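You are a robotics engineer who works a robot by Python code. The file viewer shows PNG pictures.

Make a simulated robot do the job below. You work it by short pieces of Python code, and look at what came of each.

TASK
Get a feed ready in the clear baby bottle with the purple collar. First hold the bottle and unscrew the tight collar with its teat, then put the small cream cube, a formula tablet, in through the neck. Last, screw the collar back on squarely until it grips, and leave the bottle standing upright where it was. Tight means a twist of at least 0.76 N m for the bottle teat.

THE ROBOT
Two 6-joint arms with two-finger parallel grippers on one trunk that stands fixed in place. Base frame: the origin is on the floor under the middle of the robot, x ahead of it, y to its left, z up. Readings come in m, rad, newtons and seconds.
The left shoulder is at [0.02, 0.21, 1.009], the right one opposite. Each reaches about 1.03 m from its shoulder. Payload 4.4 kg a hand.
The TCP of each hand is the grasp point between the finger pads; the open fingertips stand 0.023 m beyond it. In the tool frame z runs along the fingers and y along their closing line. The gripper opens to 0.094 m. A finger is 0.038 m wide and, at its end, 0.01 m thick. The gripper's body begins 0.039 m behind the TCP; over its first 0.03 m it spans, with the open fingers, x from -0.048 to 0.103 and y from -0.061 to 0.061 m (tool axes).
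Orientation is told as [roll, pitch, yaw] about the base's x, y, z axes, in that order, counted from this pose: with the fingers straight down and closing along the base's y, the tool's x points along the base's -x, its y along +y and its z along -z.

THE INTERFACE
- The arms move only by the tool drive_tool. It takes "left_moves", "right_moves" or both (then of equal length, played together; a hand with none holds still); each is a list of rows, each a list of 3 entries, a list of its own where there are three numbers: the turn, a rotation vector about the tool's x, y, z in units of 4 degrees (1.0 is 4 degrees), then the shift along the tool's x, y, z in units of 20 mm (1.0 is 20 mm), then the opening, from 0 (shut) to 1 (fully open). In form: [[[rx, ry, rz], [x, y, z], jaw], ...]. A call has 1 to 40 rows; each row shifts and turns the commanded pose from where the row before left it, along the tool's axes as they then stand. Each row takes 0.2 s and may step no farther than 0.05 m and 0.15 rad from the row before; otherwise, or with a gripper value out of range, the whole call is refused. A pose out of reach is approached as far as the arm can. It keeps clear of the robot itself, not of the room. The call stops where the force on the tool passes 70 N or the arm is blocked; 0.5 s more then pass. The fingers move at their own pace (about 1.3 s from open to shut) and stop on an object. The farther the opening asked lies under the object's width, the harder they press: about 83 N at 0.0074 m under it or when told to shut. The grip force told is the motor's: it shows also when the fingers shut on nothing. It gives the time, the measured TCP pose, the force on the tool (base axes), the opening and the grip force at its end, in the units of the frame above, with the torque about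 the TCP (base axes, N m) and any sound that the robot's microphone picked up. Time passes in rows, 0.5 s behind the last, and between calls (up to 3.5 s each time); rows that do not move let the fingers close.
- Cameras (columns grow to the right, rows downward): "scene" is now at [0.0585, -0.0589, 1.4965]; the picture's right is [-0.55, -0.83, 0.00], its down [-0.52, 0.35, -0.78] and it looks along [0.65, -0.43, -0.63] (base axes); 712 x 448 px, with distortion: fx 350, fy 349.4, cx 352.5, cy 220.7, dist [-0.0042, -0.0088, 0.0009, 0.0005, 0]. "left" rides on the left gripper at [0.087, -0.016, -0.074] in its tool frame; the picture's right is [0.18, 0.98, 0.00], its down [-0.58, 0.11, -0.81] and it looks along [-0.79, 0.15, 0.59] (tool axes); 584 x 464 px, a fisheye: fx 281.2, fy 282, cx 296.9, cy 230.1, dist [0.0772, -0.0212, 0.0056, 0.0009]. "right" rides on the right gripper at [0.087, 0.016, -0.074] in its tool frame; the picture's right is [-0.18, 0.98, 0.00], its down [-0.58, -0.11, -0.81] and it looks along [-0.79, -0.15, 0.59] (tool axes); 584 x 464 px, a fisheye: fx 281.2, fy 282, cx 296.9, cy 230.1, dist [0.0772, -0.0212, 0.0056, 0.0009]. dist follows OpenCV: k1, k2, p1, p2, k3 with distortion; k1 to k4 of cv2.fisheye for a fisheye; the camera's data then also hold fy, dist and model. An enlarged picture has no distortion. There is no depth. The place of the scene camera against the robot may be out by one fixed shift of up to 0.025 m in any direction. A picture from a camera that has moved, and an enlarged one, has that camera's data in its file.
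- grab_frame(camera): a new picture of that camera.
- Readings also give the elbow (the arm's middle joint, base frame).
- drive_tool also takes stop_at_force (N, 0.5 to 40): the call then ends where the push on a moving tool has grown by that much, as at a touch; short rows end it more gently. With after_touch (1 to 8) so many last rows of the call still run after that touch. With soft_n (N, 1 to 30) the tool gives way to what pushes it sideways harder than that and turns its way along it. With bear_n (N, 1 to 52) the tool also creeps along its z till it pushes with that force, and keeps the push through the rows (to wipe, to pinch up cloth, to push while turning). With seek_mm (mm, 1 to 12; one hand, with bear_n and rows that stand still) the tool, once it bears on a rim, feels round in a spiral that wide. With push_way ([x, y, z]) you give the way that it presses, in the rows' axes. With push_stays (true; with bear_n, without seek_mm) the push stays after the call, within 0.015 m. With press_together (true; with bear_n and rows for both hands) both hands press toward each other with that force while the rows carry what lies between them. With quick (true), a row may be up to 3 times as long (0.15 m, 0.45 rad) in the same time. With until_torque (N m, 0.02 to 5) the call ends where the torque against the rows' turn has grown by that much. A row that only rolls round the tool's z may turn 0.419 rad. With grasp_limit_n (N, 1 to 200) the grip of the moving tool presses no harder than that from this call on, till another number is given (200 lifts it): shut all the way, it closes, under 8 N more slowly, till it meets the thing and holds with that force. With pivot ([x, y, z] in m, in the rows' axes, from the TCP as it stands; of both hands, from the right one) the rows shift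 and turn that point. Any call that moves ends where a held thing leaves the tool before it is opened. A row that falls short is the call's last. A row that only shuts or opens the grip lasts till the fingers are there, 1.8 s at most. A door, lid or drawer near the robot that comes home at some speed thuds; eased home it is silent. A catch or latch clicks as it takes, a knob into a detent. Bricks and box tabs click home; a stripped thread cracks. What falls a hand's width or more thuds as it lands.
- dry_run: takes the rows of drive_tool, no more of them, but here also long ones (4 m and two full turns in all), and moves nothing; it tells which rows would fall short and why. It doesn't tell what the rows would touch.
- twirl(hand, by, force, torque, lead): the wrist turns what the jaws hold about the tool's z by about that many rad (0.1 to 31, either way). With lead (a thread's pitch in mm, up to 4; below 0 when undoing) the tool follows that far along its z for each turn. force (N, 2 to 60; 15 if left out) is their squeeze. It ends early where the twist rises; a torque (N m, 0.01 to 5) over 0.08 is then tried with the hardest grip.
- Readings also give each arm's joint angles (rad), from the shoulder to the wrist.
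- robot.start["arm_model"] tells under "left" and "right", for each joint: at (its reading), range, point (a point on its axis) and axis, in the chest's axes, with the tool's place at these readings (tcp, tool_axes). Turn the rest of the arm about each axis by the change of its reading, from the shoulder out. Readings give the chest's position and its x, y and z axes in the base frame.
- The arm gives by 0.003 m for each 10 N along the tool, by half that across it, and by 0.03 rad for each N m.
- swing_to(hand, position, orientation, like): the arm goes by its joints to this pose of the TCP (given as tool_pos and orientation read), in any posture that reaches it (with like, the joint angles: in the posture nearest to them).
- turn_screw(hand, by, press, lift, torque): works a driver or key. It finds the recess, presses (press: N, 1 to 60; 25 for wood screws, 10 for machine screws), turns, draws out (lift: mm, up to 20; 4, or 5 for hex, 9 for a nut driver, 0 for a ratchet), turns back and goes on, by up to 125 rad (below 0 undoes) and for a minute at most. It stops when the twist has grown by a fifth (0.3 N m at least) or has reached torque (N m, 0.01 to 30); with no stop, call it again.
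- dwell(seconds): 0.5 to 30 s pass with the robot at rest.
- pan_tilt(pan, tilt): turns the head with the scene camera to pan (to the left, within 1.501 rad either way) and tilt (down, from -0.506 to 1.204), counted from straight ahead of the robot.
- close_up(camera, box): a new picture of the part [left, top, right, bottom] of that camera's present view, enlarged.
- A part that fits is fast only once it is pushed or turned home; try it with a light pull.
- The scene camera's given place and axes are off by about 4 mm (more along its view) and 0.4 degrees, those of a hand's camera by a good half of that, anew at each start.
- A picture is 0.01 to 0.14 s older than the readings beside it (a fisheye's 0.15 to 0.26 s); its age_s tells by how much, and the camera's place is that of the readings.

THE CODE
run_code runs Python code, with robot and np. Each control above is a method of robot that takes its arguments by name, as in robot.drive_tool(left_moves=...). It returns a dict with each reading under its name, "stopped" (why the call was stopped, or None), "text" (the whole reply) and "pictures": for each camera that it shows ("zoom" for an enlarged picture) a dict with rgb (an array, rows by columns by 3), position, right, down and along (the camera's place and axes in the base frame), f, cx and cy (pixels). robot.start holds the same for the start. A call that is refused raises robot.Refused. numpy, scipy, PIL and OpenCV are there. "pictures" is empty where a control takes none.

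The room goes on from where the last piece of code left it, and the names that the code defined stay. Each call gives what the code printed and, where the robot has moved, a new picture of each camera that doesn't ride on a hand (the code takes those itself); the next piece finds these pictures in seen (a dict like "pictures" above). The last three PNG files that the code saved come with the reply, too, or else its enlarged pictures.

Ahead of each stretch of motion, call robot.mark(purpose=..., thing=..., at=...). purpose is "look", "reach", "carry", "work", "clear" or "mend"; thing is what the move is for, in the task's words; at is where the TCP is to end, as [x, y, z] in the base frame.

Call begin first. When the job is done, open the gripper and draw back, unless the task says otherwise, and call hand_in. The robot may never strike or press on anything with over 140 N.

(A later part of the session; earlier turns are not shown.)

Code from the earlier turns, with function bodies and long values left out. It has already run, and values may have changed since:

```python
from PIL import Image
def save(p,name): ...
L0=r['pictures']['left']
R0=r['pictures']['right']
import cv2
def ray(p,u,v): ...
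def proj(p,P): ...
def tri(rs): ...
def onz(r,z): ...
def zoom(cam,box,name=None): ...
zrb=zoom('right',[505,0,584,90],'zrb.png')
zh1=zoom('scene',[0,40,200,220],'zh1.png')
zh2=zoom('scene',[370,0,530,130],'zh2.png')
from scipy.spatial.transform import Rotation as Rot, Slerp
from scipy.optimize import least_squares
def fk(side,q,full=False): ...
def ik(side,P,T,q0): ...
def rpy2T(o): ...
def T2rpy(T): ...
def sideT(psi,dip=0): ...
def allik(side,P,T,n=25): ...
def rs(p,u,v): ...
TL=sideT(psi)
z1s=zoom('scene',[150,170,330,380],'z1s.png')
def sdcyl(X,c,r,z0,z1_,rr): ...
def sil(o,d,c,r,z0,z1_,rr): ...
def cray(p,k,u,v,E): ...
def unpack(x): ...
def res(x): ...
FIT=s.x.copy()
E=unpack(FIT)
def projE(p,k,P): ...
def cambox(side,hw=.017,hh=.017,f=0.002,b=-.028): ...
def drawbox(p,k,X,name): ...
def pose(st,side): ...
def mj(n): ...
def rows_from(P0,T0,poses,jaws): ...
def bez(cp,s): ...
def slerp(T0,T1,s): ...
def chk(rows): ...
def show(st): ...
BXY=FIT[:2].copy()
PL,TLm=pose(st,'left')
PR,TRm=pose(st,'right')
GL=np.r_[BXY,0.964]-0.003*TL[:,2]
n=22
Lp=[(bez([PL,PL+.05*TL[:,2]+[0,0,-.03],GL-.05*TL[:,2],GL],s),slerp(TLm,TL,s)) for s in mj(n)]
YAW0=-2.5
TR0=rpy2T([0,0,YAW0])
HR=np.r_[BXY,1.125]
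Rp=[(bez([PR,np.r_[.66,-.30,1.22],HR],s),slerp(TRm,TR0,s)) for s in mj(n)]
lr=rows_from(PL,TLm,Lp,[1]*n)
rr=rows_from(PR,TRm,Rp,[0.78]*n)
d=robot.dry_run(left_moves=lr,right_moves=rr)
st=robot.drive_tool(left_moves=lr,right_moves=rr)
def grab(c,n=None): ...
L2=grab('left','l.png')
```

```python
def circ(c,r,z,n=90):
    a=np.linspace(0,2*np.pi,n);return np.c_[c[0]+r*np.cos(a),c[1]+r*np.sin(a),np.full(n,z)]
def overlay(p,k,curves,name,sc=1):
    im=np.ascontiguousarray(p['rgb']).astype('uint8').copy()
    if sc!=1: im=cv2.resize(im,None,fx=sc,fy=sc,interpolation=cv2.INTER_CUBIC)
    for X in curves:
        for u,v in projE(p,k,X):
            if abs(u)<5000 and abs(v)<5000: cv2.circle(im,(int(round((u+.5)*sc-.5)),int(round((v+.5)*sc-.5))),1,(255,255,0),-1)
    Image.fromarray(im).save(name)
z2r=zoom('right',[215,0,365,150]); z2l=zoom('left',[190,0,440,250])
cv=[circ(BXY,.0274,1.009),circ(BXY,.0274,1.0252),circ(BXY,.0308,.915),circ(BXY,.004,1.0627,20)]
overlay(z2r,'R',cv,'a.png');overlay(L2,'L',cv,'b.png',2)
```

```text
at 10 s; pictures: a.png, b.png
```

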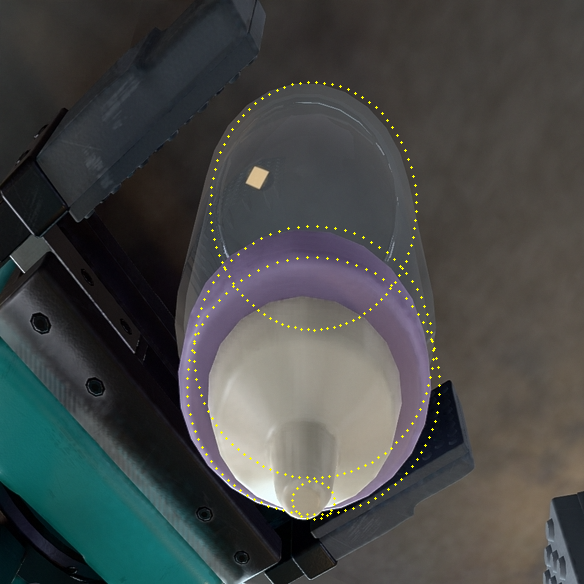

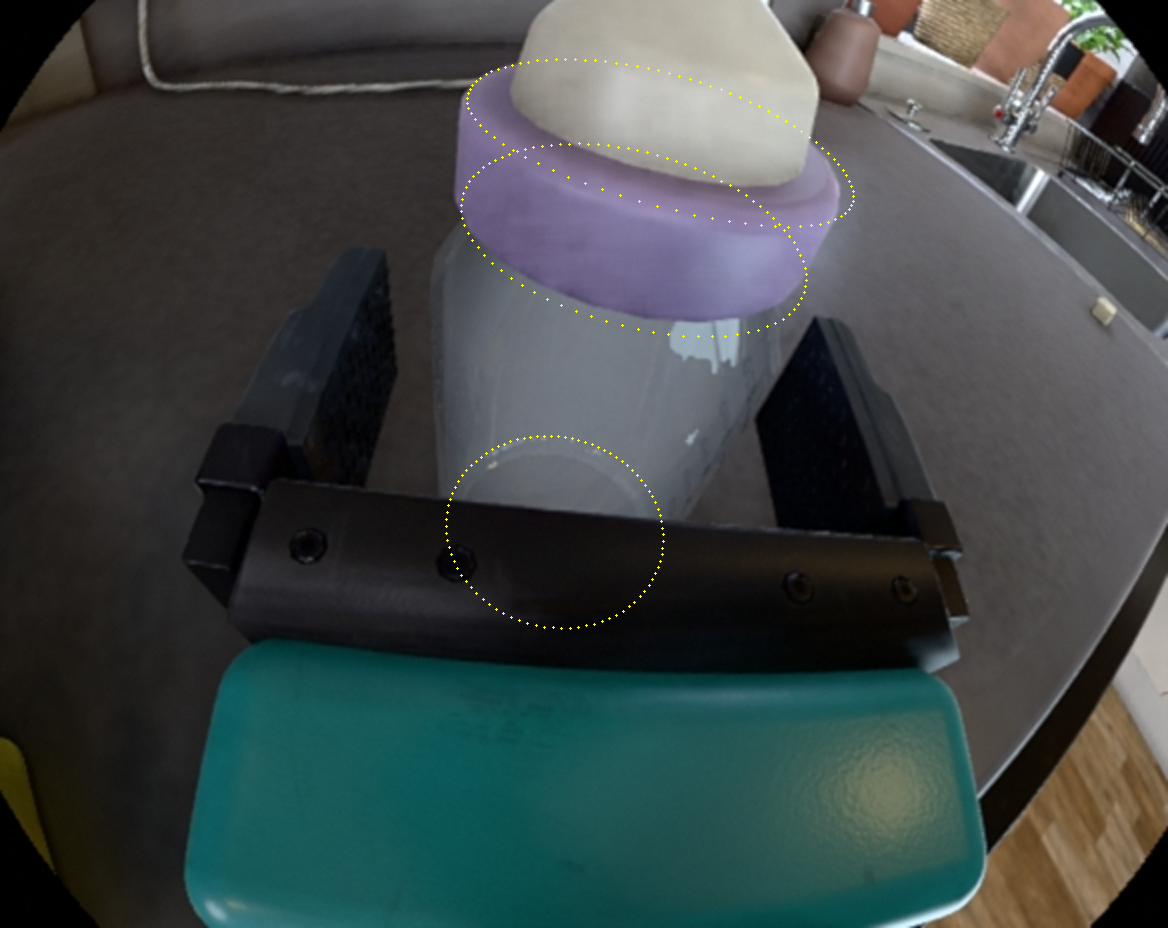

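```python
robot.mark(purpose='reach',thing='baby bottle',at=[0.6985,-0.231,0.9645])
lr=[[[0,0,0],[0,-.0014/.02,.00025/.02],0.85],[[0,0,0],[0,-.0013/.02,.00025/.02],0.72],[[0,0,0],[0,0,0],0.0]]
st=robot.drive_tool(left_moves=lr,grasp_limit_n=60);show(st)
L3=grab('left');R3=grab('right')
z3r=zoom('right',[215,0,365,150]); z3s=zoom('scene',[200,150,320,260],'c.png')
overlay(z3r,'R',cv,'a.png');overlay(L3,'L',cv,'b.png',2)
```

```text
t 11.7 stopped: None
left tool_pos=[0.6973, -0.2318, 0.9662] orientation=[1.024, 1.567, -2.643] force=[0.1, -0.4, 0.1] ft_torque=[0.0, 0.01, -0.03] finger_gap=0.0601 grasp_force=49.0 joint angles=[-0.656, 1.115, 0.0, 1.625, 0.187, -1.0, 2.765]
right tool_pos=[0.7003, -0.2331, 1.1239] orientation=[-0.001, -0.001, -2.499] force=[0.2, 0.1, 0.1] ft_torque=[0.0, -0.02, -0.02] finger_gap=0.0732 grasp_force=0.1 joint angles=[-0.209, 0.639, 0.0, 1.288, -0.354, 1.307, 2.819]
["left joints allow a turn about the tool's z of: [5.76, -0.175]"]
at 12 s; pictures: scene, c.png, a.png, b.png
```

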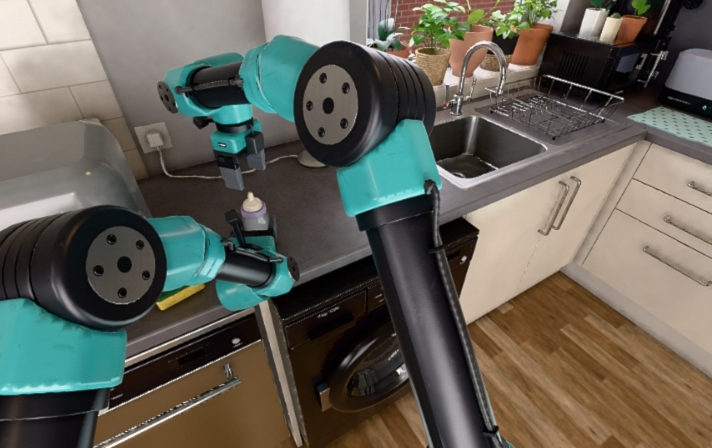

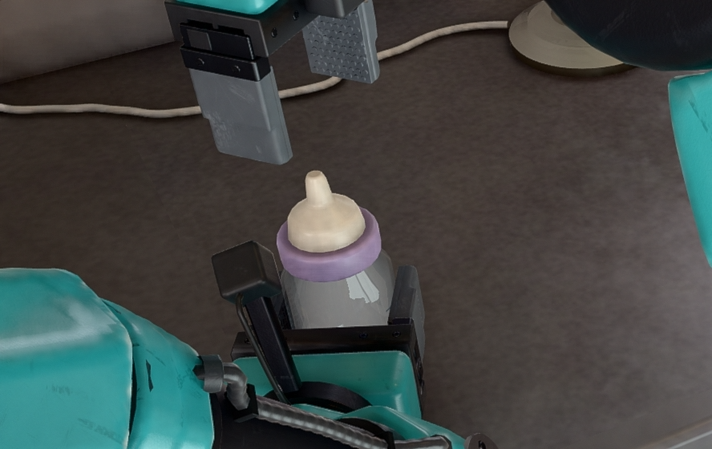

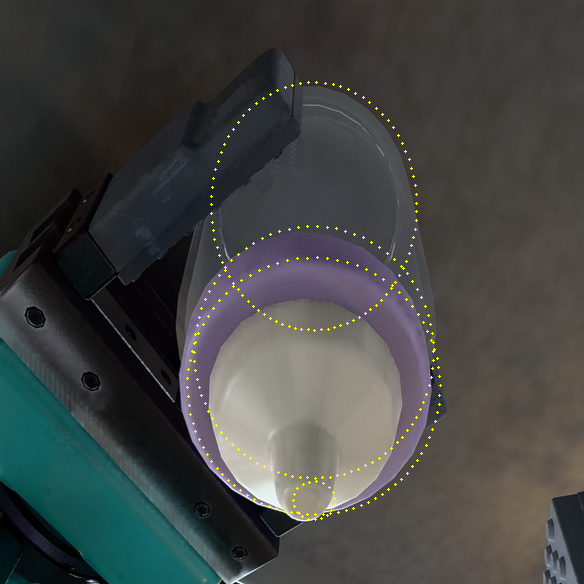

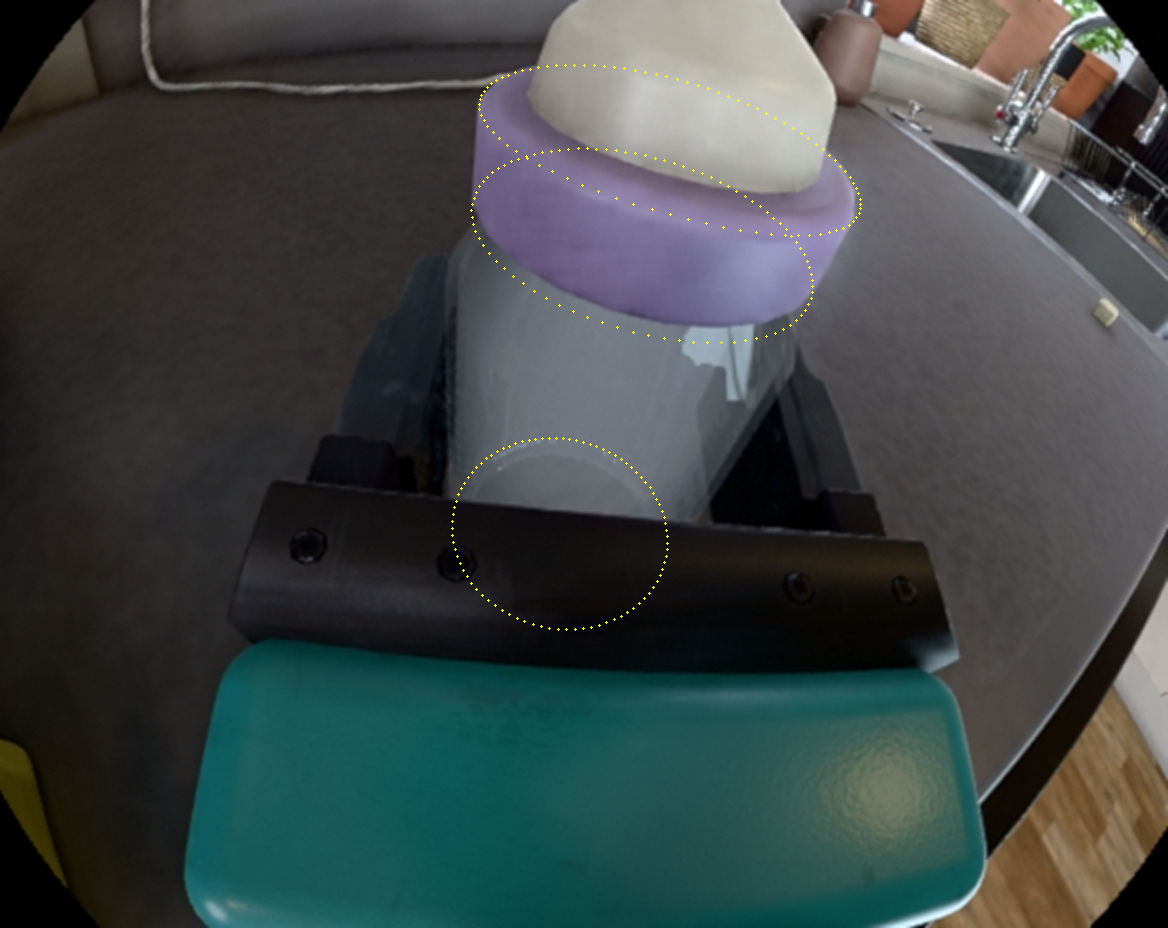

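```python
def up(p,name,sc=2,g=0.6):
    im=(255*(np.asarray(p['rgb'])/255.)**g).astype('uint8');Image.fromarray(cv2.resize(im,None,fx=sc,fy=sc,interpolation=cv2.INTER_CUBIC)).save(name)
up(R0,'a.png',2,.8);up(L0,'b.png',2,.8);up(R3,'c.png',2,.6)
```

```text
at 12 s; pictures: a.png, b.png, c.png
```

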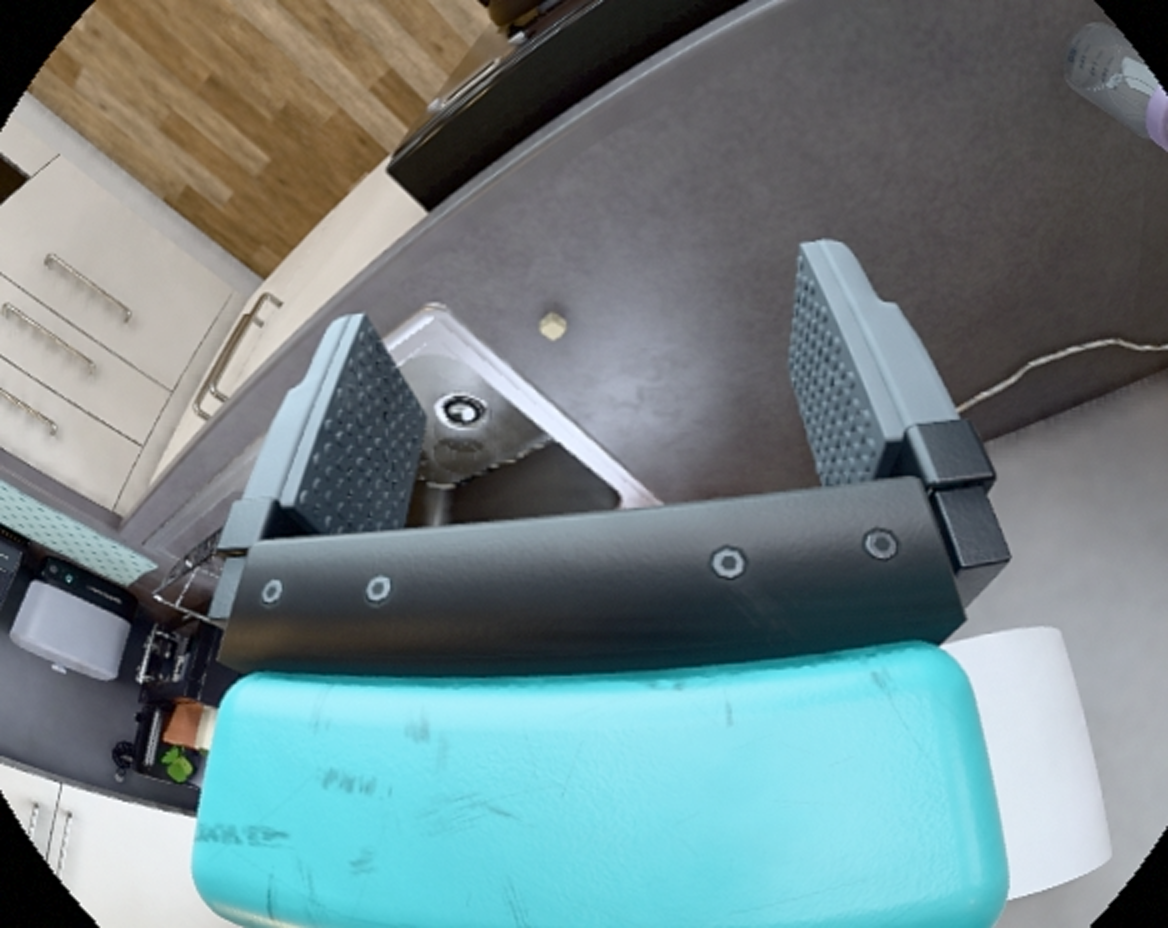

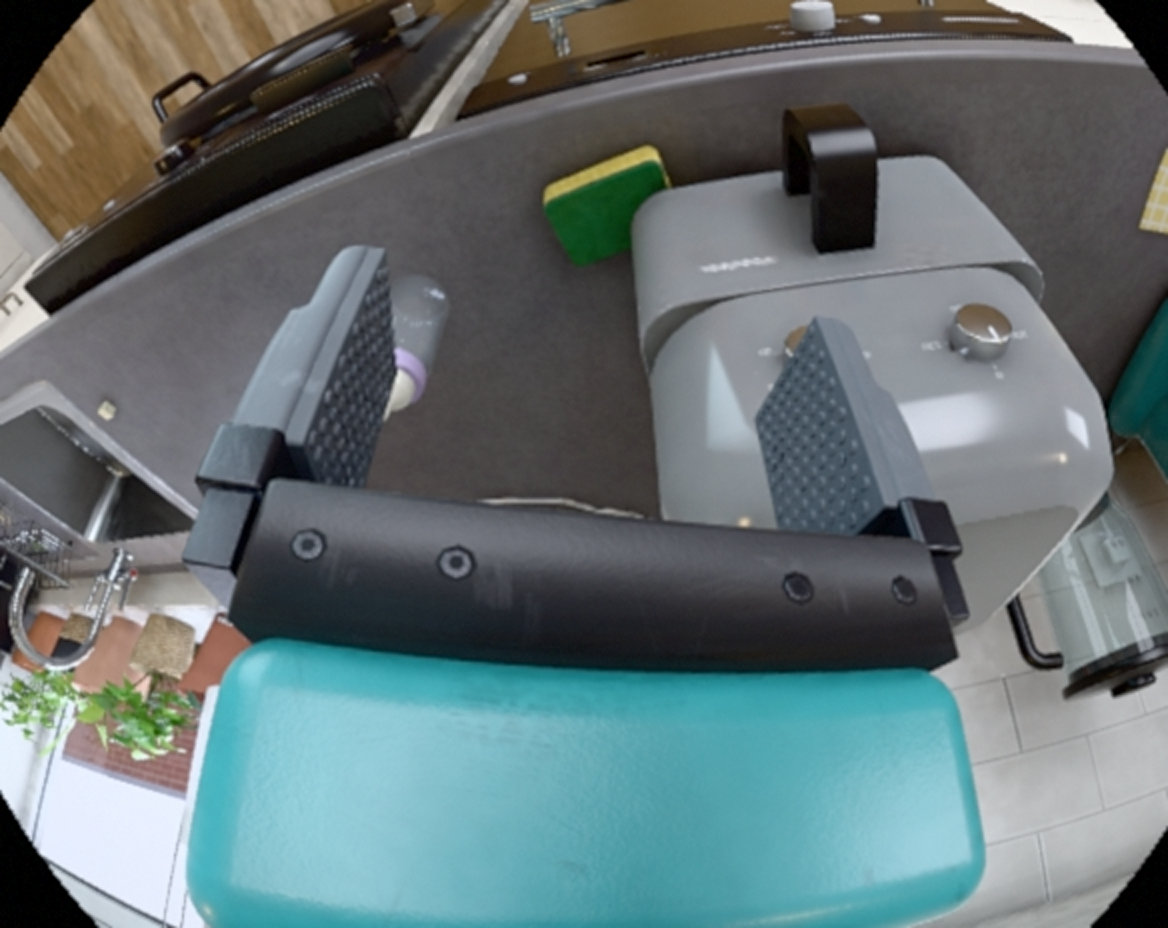

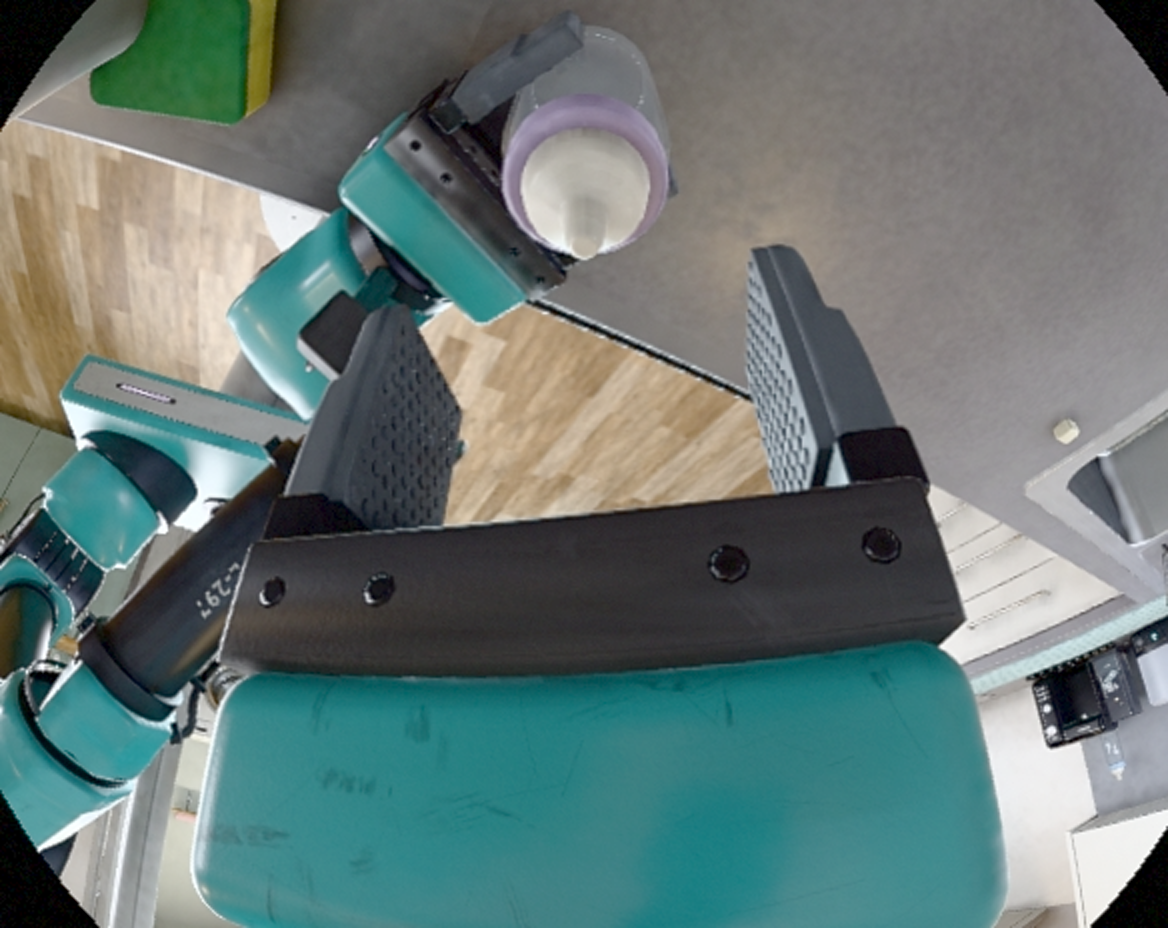

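```python
h=lambda u,v:((u+.5)/2-.5,(v+.5)/2-.5)
st3=st
feat=[] # (pic,key,pose,name,signs,uv)
PS=lambda s,sd:pose(s,sd)
for nm,sg,uv in [('s2',-1,(272,591)),('s1',-1,(378,589)),('s1',1,(729,563)),('s2',1,(881,543)),('tn',-1,(362,314)),('tf',-1,(427,417)),('tn',1,(799,244)),('tf',1,(789,366)),('rc',-1,(251,542)),('rc',1,(919,476))]: feat.append((R0,'R',PS(robot.start,'right'),nm,sg,h(*uv)))
for nm,sg,uv in [('s2',-1,(308,545)),('s1',-1,(456,563)),('s1',1,(798,587)),('s2',1,(904,590)),('tn',-1,(385,249)),('tf',-1,(396,370)),('tn',1,(815,317)),('tf',1,(755,417)),('rc',-1,(270,479)),('rc',1,(925,541))]: feat.append((L0,'L',PS(robot.start,'left'),nm,sg,h(*uv)))
for nm,sg,uv in [('s2',-1,(34,317)),('s1',-1,(91,381)),('s1',1,(201,510)),('s2',1,(239,553))]: feat.append((z3r,'R',PS(st3,'left'),nm,sg,uv))
obs2=[(L3,'L','collar',[h(*a) for a in[(478,105),(475,160),(476,212),(510,255),(570,293),(640,318),(720,326),(790,312),(832,262),(857,212),(845,172),(500,77)]]),
(z3r,'R','collar',[(181,385),(200,300),(245,250),(310,231),(372,251),(415,305),(431,385),(410,458),(360,501),(250,498),(203,455)]),
(z3r,'R','tip',[(305,521),(280,492),(333,492)]),
(z3s,'S','collar',[(276,237),(283,265),(300,277),(325,281),(355,273),(377,257),(381,240),(375,218)]),(z3s,'S','tip',[(315,170)])]
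def res2(x):
    r=list(res(x[:29]));E=unpack(x);bx,by,z0,rb,rc,c0,c1,zt=x[:8]
    xs,zs,y1,y2,xt,yt,ztp,xr,yr,zr=x[29:39];b2=x[39:41];dL=x[41:44];dR=x[44:47]
    for p,k,(P,T),nm,sg,uv in feat:
        X={'s1':(xs,sg*y1,zs),'s2':(xs,sg*y2,zs),'tn':(xt,sg*yt,ztp),'tf':(-xt,sg*yt,ztp),'rc':(xr,sg*yr,zr)}[nm]
        o,d=cray(p,k,*uv,E);W=P+T@X
        if p is z3r: W=W+dL;o=o+dR
        r+=list(np.cross(W-o,d)/(.00015 if nm[0]=='s' else .0004))
    for p,k,part,pts in obs2:
        for u,v in pts:
            o,d=cray(p,k,u,v,E);o=o+{'L':dL,'R':dR,'S':0}[k]
            a={'collar':(rc,c0,c1,.002),'tip':(.0052,zt-.02,zt,.0025)}[part]
            r.append(sil(o,d,b2,*a)/.0004)
    r+=list(dL/.0006)+list(dR/.0006)+list((b2-[bx,by])/.0007)+[(ztp-.023)/.0005,(yt-.047)/.001,(xt-.018)/.002,(zr+.039)/.002]
    return np.array(r)
x0=np.r_[FIT,.018,-.048,.024,.042,.018,.047,.023,.018,.05,-.039,FIT[:2],np.zeros(6)]
s2=least_squares(res2,x0,x_scale=.001);F2=s2.x
print(F2[:11],unpack(F2),F2[29:39],'b2',F2[39:41],F2[41:],np.sqrt(np.mean(s2.fun**2)))
E=unpack(F2)
```

```text
[ 0.6993 -0.2329  0.911   0.0308  0.0274  1.0105  1.0265  1.0638  0.6787
 -0.7544  0.9188] {'L': array([ 0.0048, -0.0015,  0.0001,  0.    ,  0.0018, -0.0011]), 'R': array([0.0039, 0.0036, 0.0027, 0.0012, 0.0041, 0.0006]), 'S': array([ 0.0028, -0.0043,  0.0028,  0.0169,  0.0081,  0.0001])} [ 0.0268 -0.0485  0.0217  0.0394  0.0183  0.0484  0.0235  0.026   0.0474
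 -0.0396] b2 [ 0.7001 -0.2327] [-0.0002  0.001  -0.0002  0.0006 -0.0001 -0.0003] 0.6312846986419542
at 12 s; pictures: none, as the robot has not moved
```

```python
PR,TRm=pose(st,'right');GR=np.array([0.6997,-0.2327,1.0315])
n=9
rr=rows_from(PR,TR0,[(PR+(GR-PR)*s,TR0) for s in mj(n)],[0.78]*6+[0.74,0.70,0.68])
print(robot.dry_run(right_moves=rr)['text'])
robot.mark(purpose='reach',thing='purple collar with its teat',at=GR.tolist())
st=robot.drive_tool(right_moves=rr);show(st)
L4=grab('left');R4=grab('right');up(L4,'l.png',1.5,.7);up(R4,'r.png',1.5,.7);z4s=zoom('scene',[200,150,320,260],'c.png')
```

```text
every row is in reach
t 14.1 stopped: None
left tool_pos=[0.6972, -0.2318, 0.9662] orientation=[0.987, 1.566, -2.677] force=[-1.2, -0.5, -0.3] ft_torque=[-0.03, -0.01, 0.03] finger_gap=0.0601 grasp_force=49.2 joint angles=[-0.656, 1.115, 0.0, 1.625, 0.187, -1.0, 2.765]
right tool_pos=[0.6993, -0.2352, 1.0308] orientation=[-0.001, -0.003, -2.499] force=[0.1, -0.5, 0.4] ft_torque=[0.03, -0.02, 0.04] finger_gap=0.0631 grasp_force=0.1 joint angles=[-0.162, 0.688, 0.0, 1.443, -0.387, 1.105, 2.855]
["right joints allow a turn about the tool's z of: [0.0, -5.76]"]
at 14 s; pictures: scene, l.png, r.png, c.png
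```

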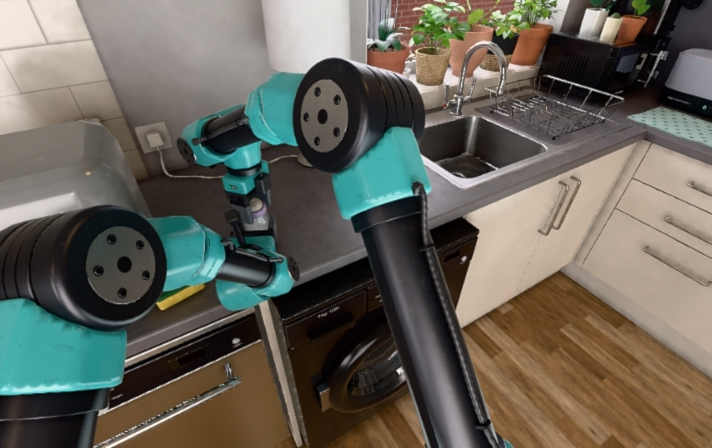

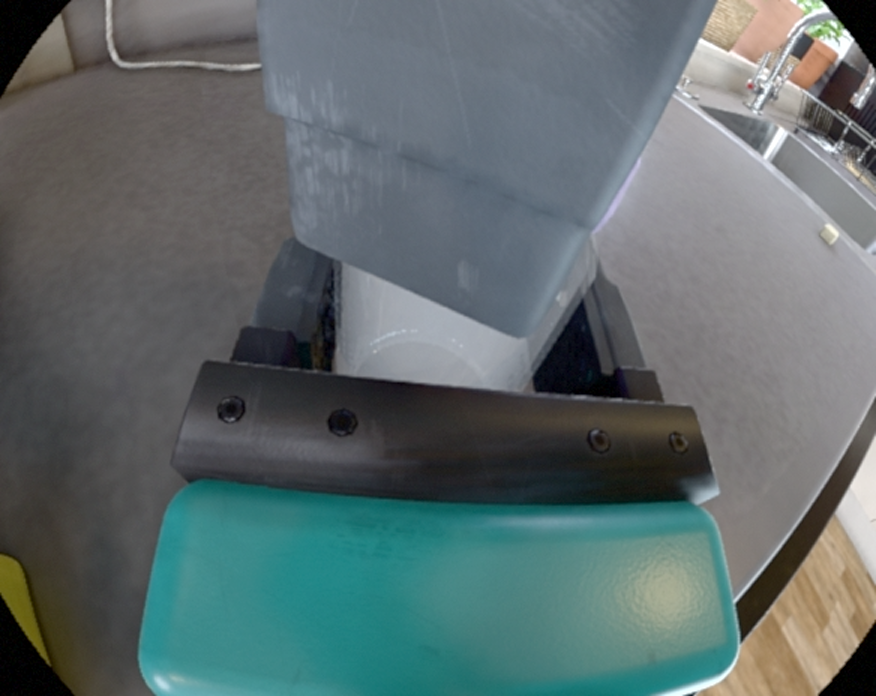

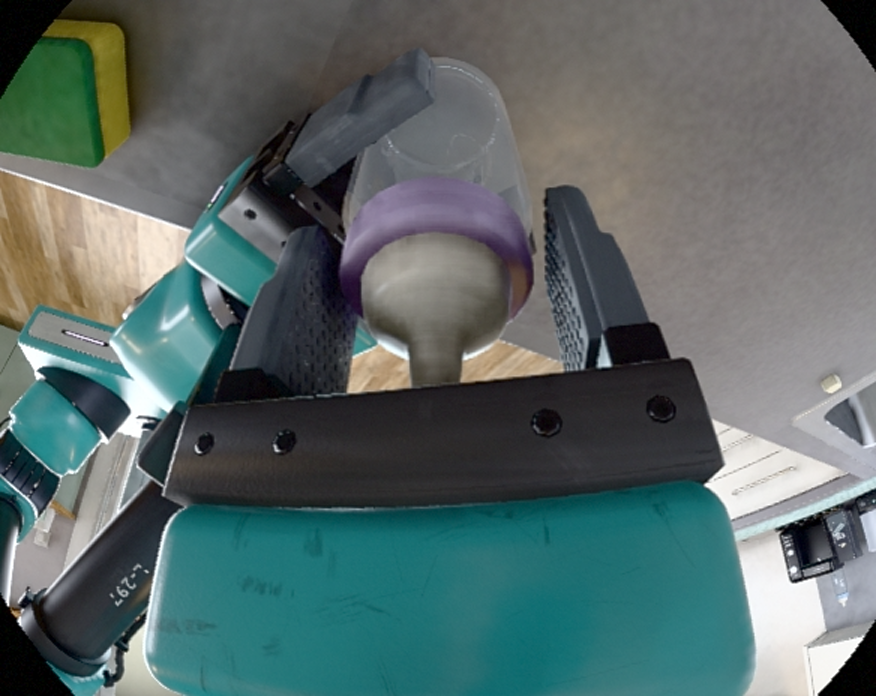

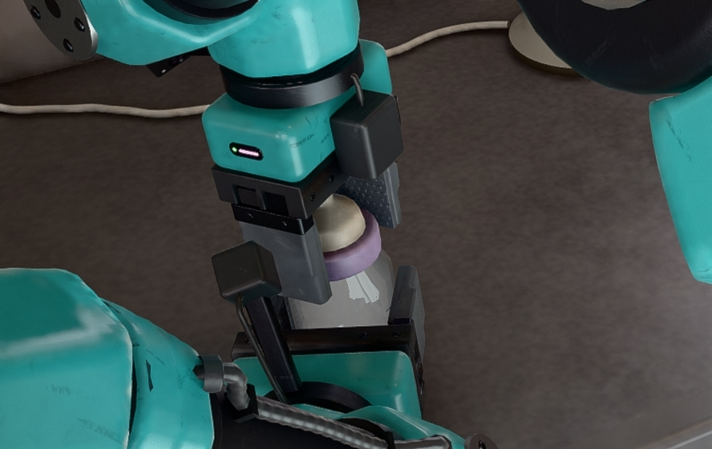

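```python
h15=lambda u,v:((u+.5)/1.5-.5,(v+.5)/1.5-.5)
RC=0.0274;CH0,CH1=1.0105,1.0265
def purple(p):
    a=cv2.GaussianBlur(np.asarray(p['rgb']).astype(np.float32),(0,0),0.8)
    return (np.minimum(a[...,0],a[...,2])-a[...,1])/(a[...,1]+15)
def collar_in_tool(p,P,T,pts,fixz=None):
    rays=[cray(p,'R',u,v,E) for u,v in pts];rays=[(T.T@(o-P),T.T@d) for o,d in rays]
    f=lambda x:[sil(o,d,x[:2],RC,x[2]-.008,x[2]+.008,.002) for o,d in rays]+([0.3*(x[2]-fixz)] if fixz is not None else [])
    s=least_squares(f,[0,0,.012],x_scale=.001);return s.x,np.abs(s.fun).max()
P,T=pose(st,'right')
pts=[h15(*a) for a in[(340,275),(350,228),(380,194),(435,180),(490,192),(522,225),(534,268),(522,308),(350,308)]]
print(collar_in_tool(R4,P,T,pts),collar_in_tool(R4,P,T,pts,P[2]-1.0185))
print('expected',T.T@(np.array([.7001,-.2327,1.0185])-P))
BXY=np.array([.7001,-.2327]);cv=[circ(BXY,RC,CH0),circ(BXY,RC,CH1),circ(BXY,.0308,.917)]
z4r=zoom('right',[190,60,400,270]);overlay(z4r,'R',cv,'a.png')
```

```text
(array([ 0.002 , -0.0017,  0.0126]), np.float64(0.0004118553307973839)) (array([ 0.002 , -0.0017,  0.0125]), np.float64(0.00041128934243817657))
expected [ 0.0022 -0.0015  0.0123]
at 14 s; pictures: a.png
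```

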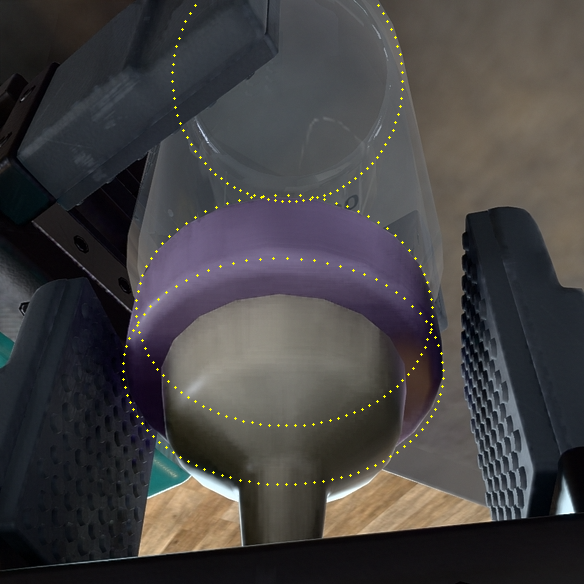

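```python
rr=[[[0,0,0],[.0012/.02,-.001/.02,0],0.68],[[0,0,0],[.0012/.02,-.001/.02,0],0.64],[[0,0,0],[0,0,0],0.0]]
st=robot.drive_tool(right_moves=rr,grasp_limit_n=60);show(st)
P,T=pose(st,'right');print('expected',T.T@(np.array([.7001,-.2327,1.0185])-P))
z5r=zoom('right',[190,60,400,270]);overlay(z5r,'R',cv,'a.png')
def roll_rows(angs,jaw,pitch=0.):
    # angs: steps about tool z (+ screws on); follows the thread's pitch
    return [[[0,0,float(a/np.radians(4))],[0,0,float(a/(2*np.pi)*pitch/.02)],jaw] for a in angs]
print(robot.dry_run(right_moves=roll_rows([-.28]*20,0,.003))['text'])
```

```text
t 15.6 stopped: None
left tool_pos=[0.6971, -0.2315, 0.9662] orientation=[1.288, 1.564, -2.375] force=[-0.6, 1.6, -0.1] ft_torque=[-0.03, -0.06, -0.03] finger_gap=0.0601 grasp_force=49.4 joint angles=[-0.656, 1.115, 0.0, 1.625, 0.187, -1.002, 2.766]
right tool_pos=[0.7003, -0.2322, 1.0317] orientation=[-0.001, -0.003, -2.499] force=[0.7, -0.6, 0.2] ft_torque=[0.02, 0.02, -0.03] finger_gap=0.0535 grasp_force=49.9 joint angles=[-0.166, 0.691, 0.0, 1.438, -0.387, 1.107, 2.857]
["right joints allow a turn about the tool's z of: [0.0, -5.76]"]
expected [-0.0004  0.0003  0.0132]
every row is in reach
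at 16 s; pictures: scene, a.png
```

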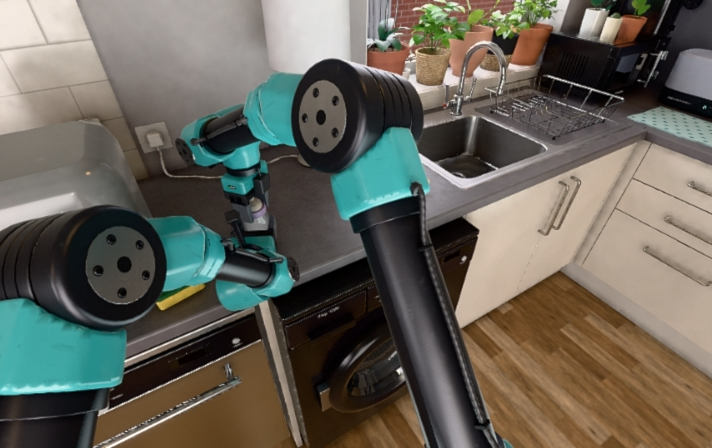

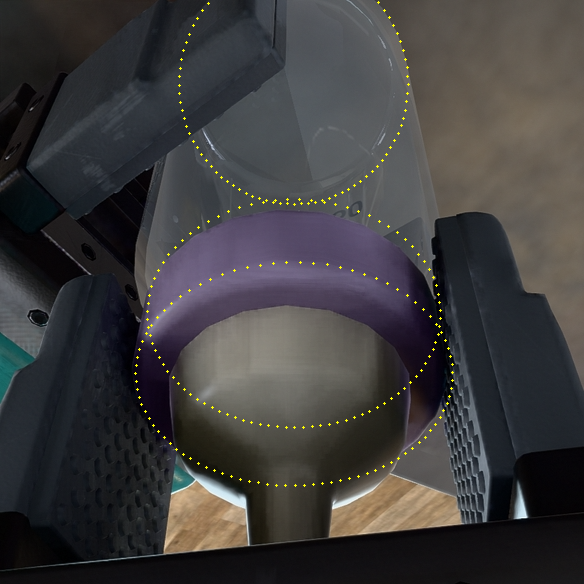

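```python
robot.mark(purpose='work',thing='purple collar: unscrew',at=[0.700,-0.2327,1.035])
angs=[-.03,-.05,-.06,-.08,-.12,-.18,-.24,-.26,-.2,-.1]
st=robot.drive_tool(right_moves=roll_rows(angs,0,.003));show(st);turned=sum(angs)
L5=grab('left');up(L5,'l.png',1.5,.7);R5=grab('right');up(R5,'r.png',1.5,.7);z5s=zoom('scene',[200,150,320,260],'c.png')
```

```text
t 18.0 stopped: None
left tool_pos=[0.7012, -0.232, 0.9653] orientation=[0.879, 1.561, -2.788] force=[8.8, -1.0, 0.1] ft_torque=[0.14, 0.31, 0.06] finger_gap=0.0576 grasp_force=45.7 joint angles=[-0.654, 1.117, 0.0, 1.613, 0.188, -0.988, 2.766]
right tool_pos=[0.6984, -0.2299, 1.033] orientation=[-0.012, -0.003, -1.181] force=[-9.3, 0.5, 1.7] ft_torque=[-0.02, 0.29, -0.02] finger_gap=0.0534 grasp_force=49.7 joint angles=[-0.171, 0.691, 0.0, 1.44, -0.389, 1.117, 1.546]
["right joints allow a turn about the tool's z of: [1.396, -4.538]"]
at 18 s; pictures: scene, l.png, r.png, c.png
```

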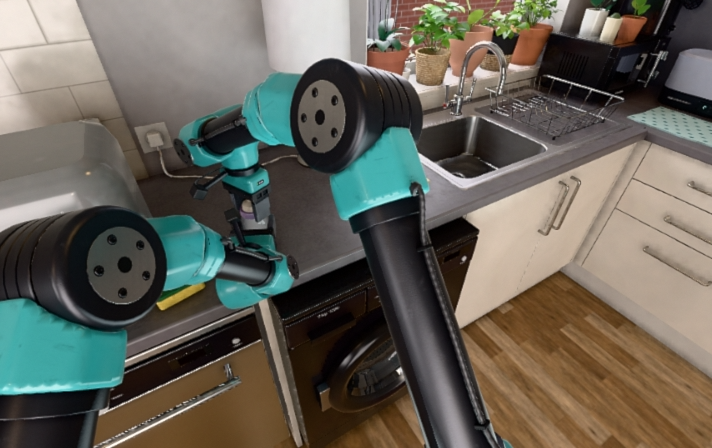

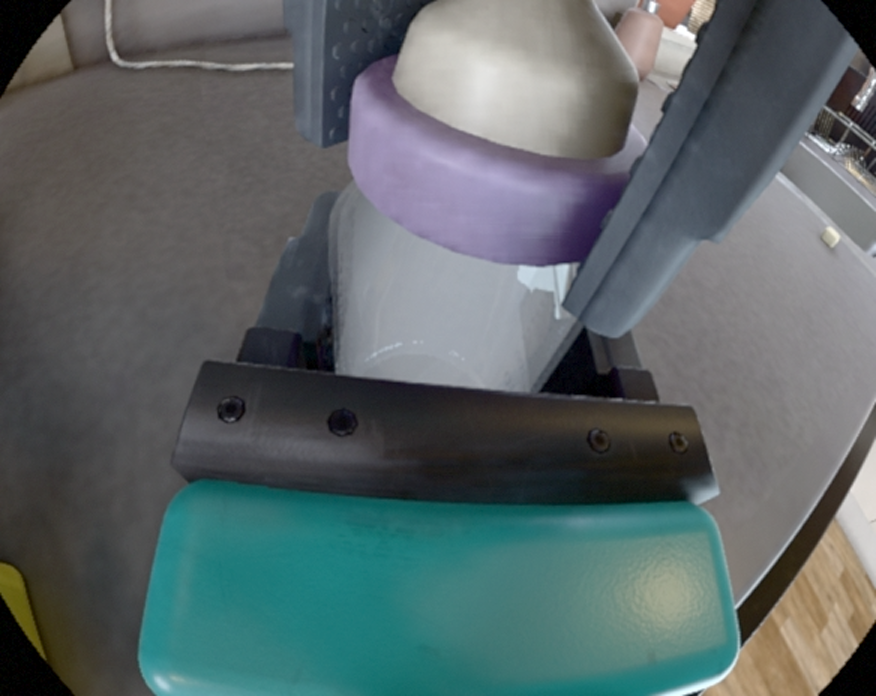

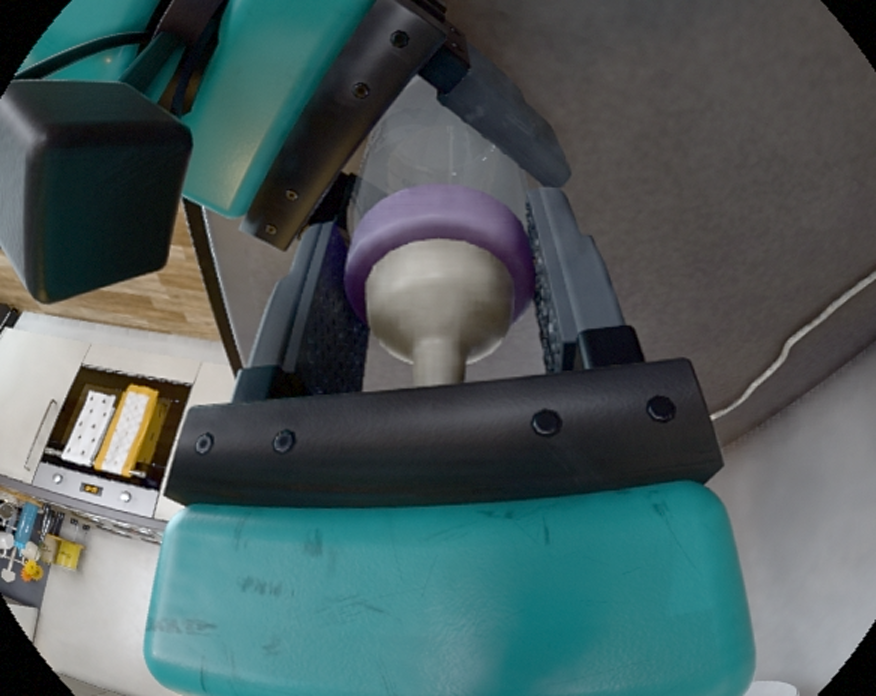

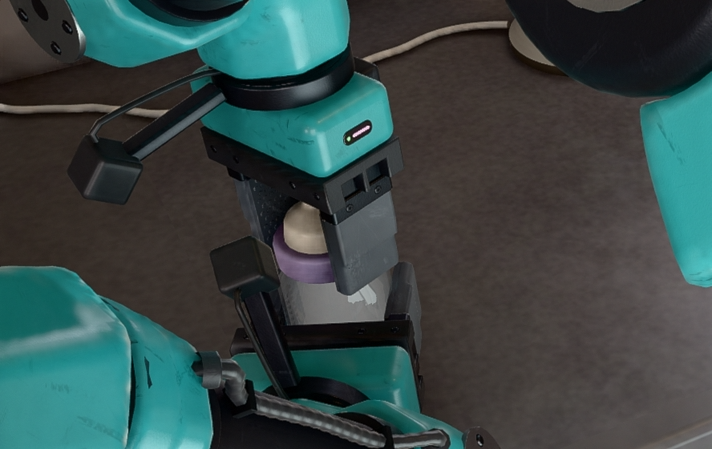

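```python
def collar_world(p,k,pts,fixz=None,w=.3):
    rays=[cray(p,k,u,v,E) for u,v in pts]
    f=lambda x:[sil(o,d,x[:2],RC,x[2]-.008,x[2]+.008,.002) for o,d in rays]+([w*(x[2]-fixz)] if fixz is not None else [])
    o,d=rays[0]
    s=least_squares(f,[.7,-.2327,1.02],x_scale=.001);return s.x,np.abs(s.fun).max()
P,T=pose(st,'right');PL,TLm=pose(st,'left')
pts=[h15(*a) for a in[(345,275),(354,232),(384,199),(438,184),(492,196),(524,229),(535,270),(523,311),(355,310)]]
print('in right tool',collar_in_tool(R5,P,T,pts))
pl=[h15(*a) for a in[(352,85),(348,150),(372,200),(425,240),(480,259),(535,265),(570,263),(372,63)]]
c,e=collar_world(L5,'L',pl);print('L5 world',c,e,'in left tool',TLm.T@(c-PL),'in right',T.T@(c-P))
c3,e=collar_world(L3,'L',obs2[0][3]);P3,T3=pose(st3,'left');print('L3 world',c3,e,T3.T@(c3-P3))
z=zoom('left',[200,90,420,290]);up(z,'a.png',1.5,.7)
z=zoom('right',[200,30,400,230]);up(z,'b.png',1.5,.7)
up(z2l,'c.png',1.5,.7)
```

```text
in right tool (array([-0.0003,  0.0007,  0.0158]), np.float64(0.00030900791877290675))
L5 world [ 0.6999 -0.2316  1.0194] 0.00034264509096089565 in left tool [ 0.054   0.0007 -0.0017] in right [-0.0021  0.0009  0.0136]
L3 world [ 0.6999 -0.2335  1.0191] 0.00018843669278456295 [0.0529 0.0003 0.003 ]
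at 18 s; pictures: a.png, b.png, c.png
```

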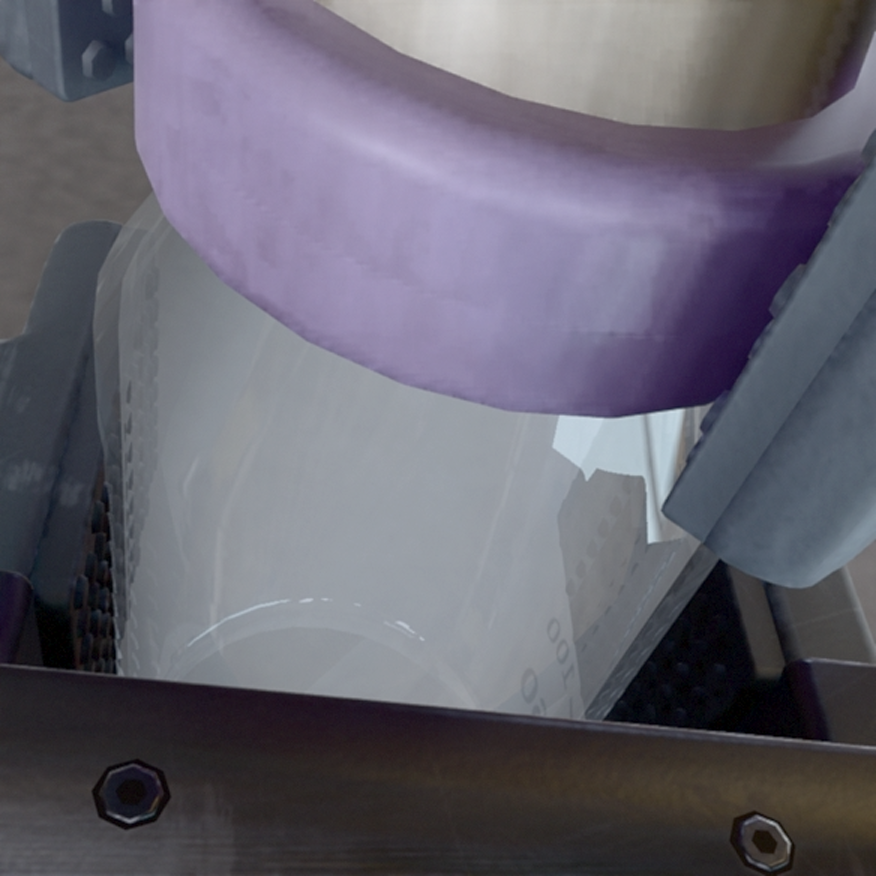

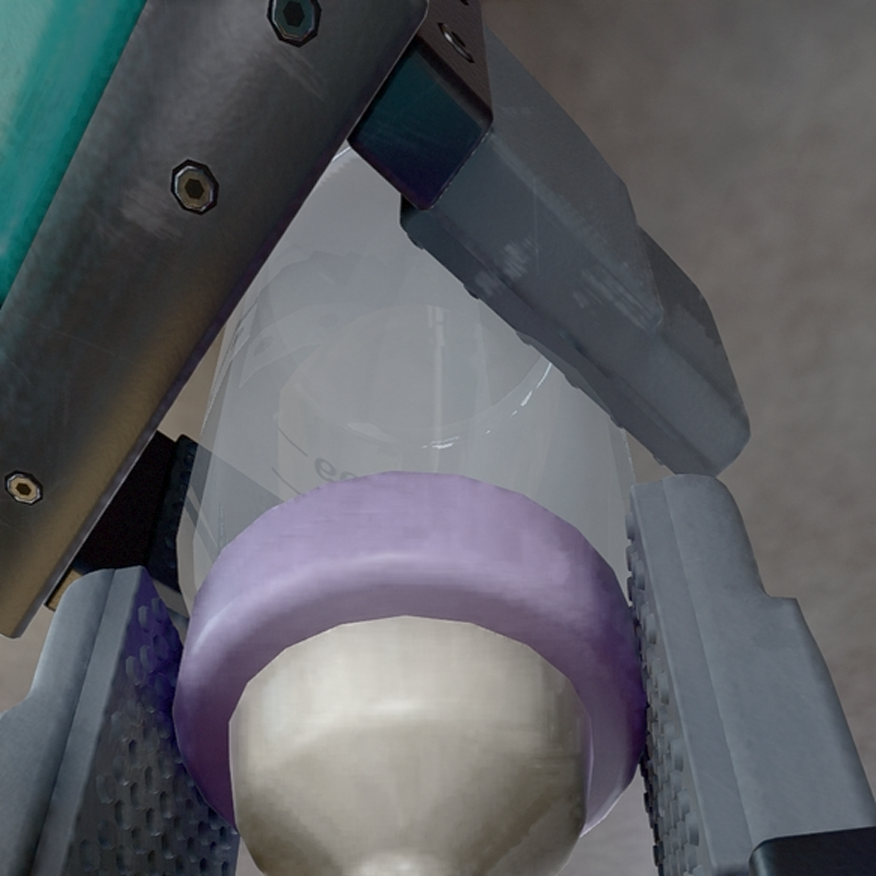

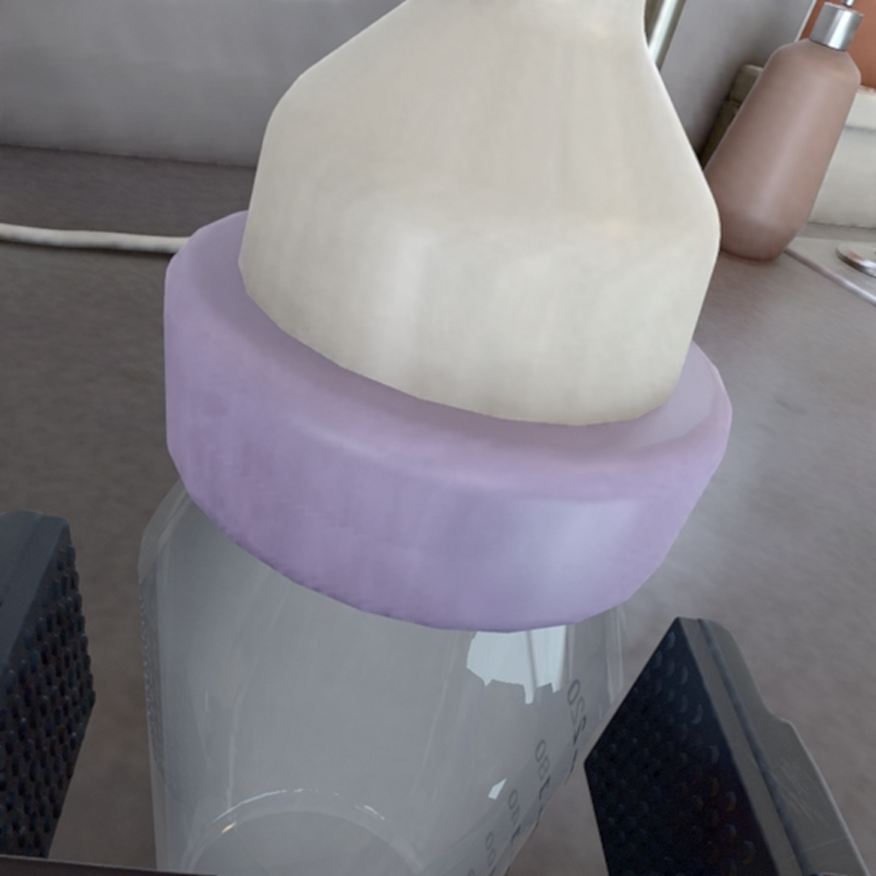

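```python
z5l=zoom('left',[200,90,420,290]);z5r=zoom('right',[200,30,400,230])
def oncyl(p,k,u,v,c,r=.0305):
    o,d=cray(p,k,u,v,E);w=o[:2]-c;a=d[:2]@d[:2];b=2*w@d[:2];cc=w@w-r*r;D=max(b*b-4*a*cc,0)
    out=[]
    for t in((-b-D**.5)/2/a,(-b+D**.5)/2/a):
        X=o+t*d;out.append((round(float(np.degrees(np.arctan2(X[1]-c[1],X[0]-c[0])))),round(float(X[2]),4)))
    return out
for n,uv in[('100',(490,852)),('140',(512,815)),('180',(542,768)),('220',(578,712))]: print('before',n,oncyl(z2l,'L',*h15(*uv),np.array([.6999,-.2335])))
for n,uv in[('60',(261,402)),('100',(275,406)),('220',(328,415))]: print('before R',n,oncyl(zrb,'R',*uv,np.array([.6993,-.2329])))
for n,uv in[('100',(560,655)),('60',(535,700))]: print('now',n,oncyl(z5l,'L',*h15(*uv),np.array([.6999,-.2316])))
print('now R 60',oncyl(z5r,'R',*h15(335,473),np.array([.6995,-.231])))
```

```text
before 100 [(180, 0.9776), (-119, 0.9397)]
before 140 [(180, 0.9856), (-119, 0.952)]
before 180 [(-179, 0.9942), (-121, 0.966)]
before 220 [(-178, 1.0028), (-122, 0.98)]
before R 60 [(-123, 0.9277), (34, 0.8611)]
before R 100 [(-122, 0.9405), (33, 0.8763)]
before R 220 [(-123, 0.9807), (34, 0.923)]
now 100 [(172, 0.9876), (-114, 0.9428)]
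now 60 [(172, 0.98), (-115, 0.9312)]
now R 60 [(116, 1.0132), (-111, 0.9253)]
at 18 s; pictures: 051_zoom.png, 052_zoom.png
```

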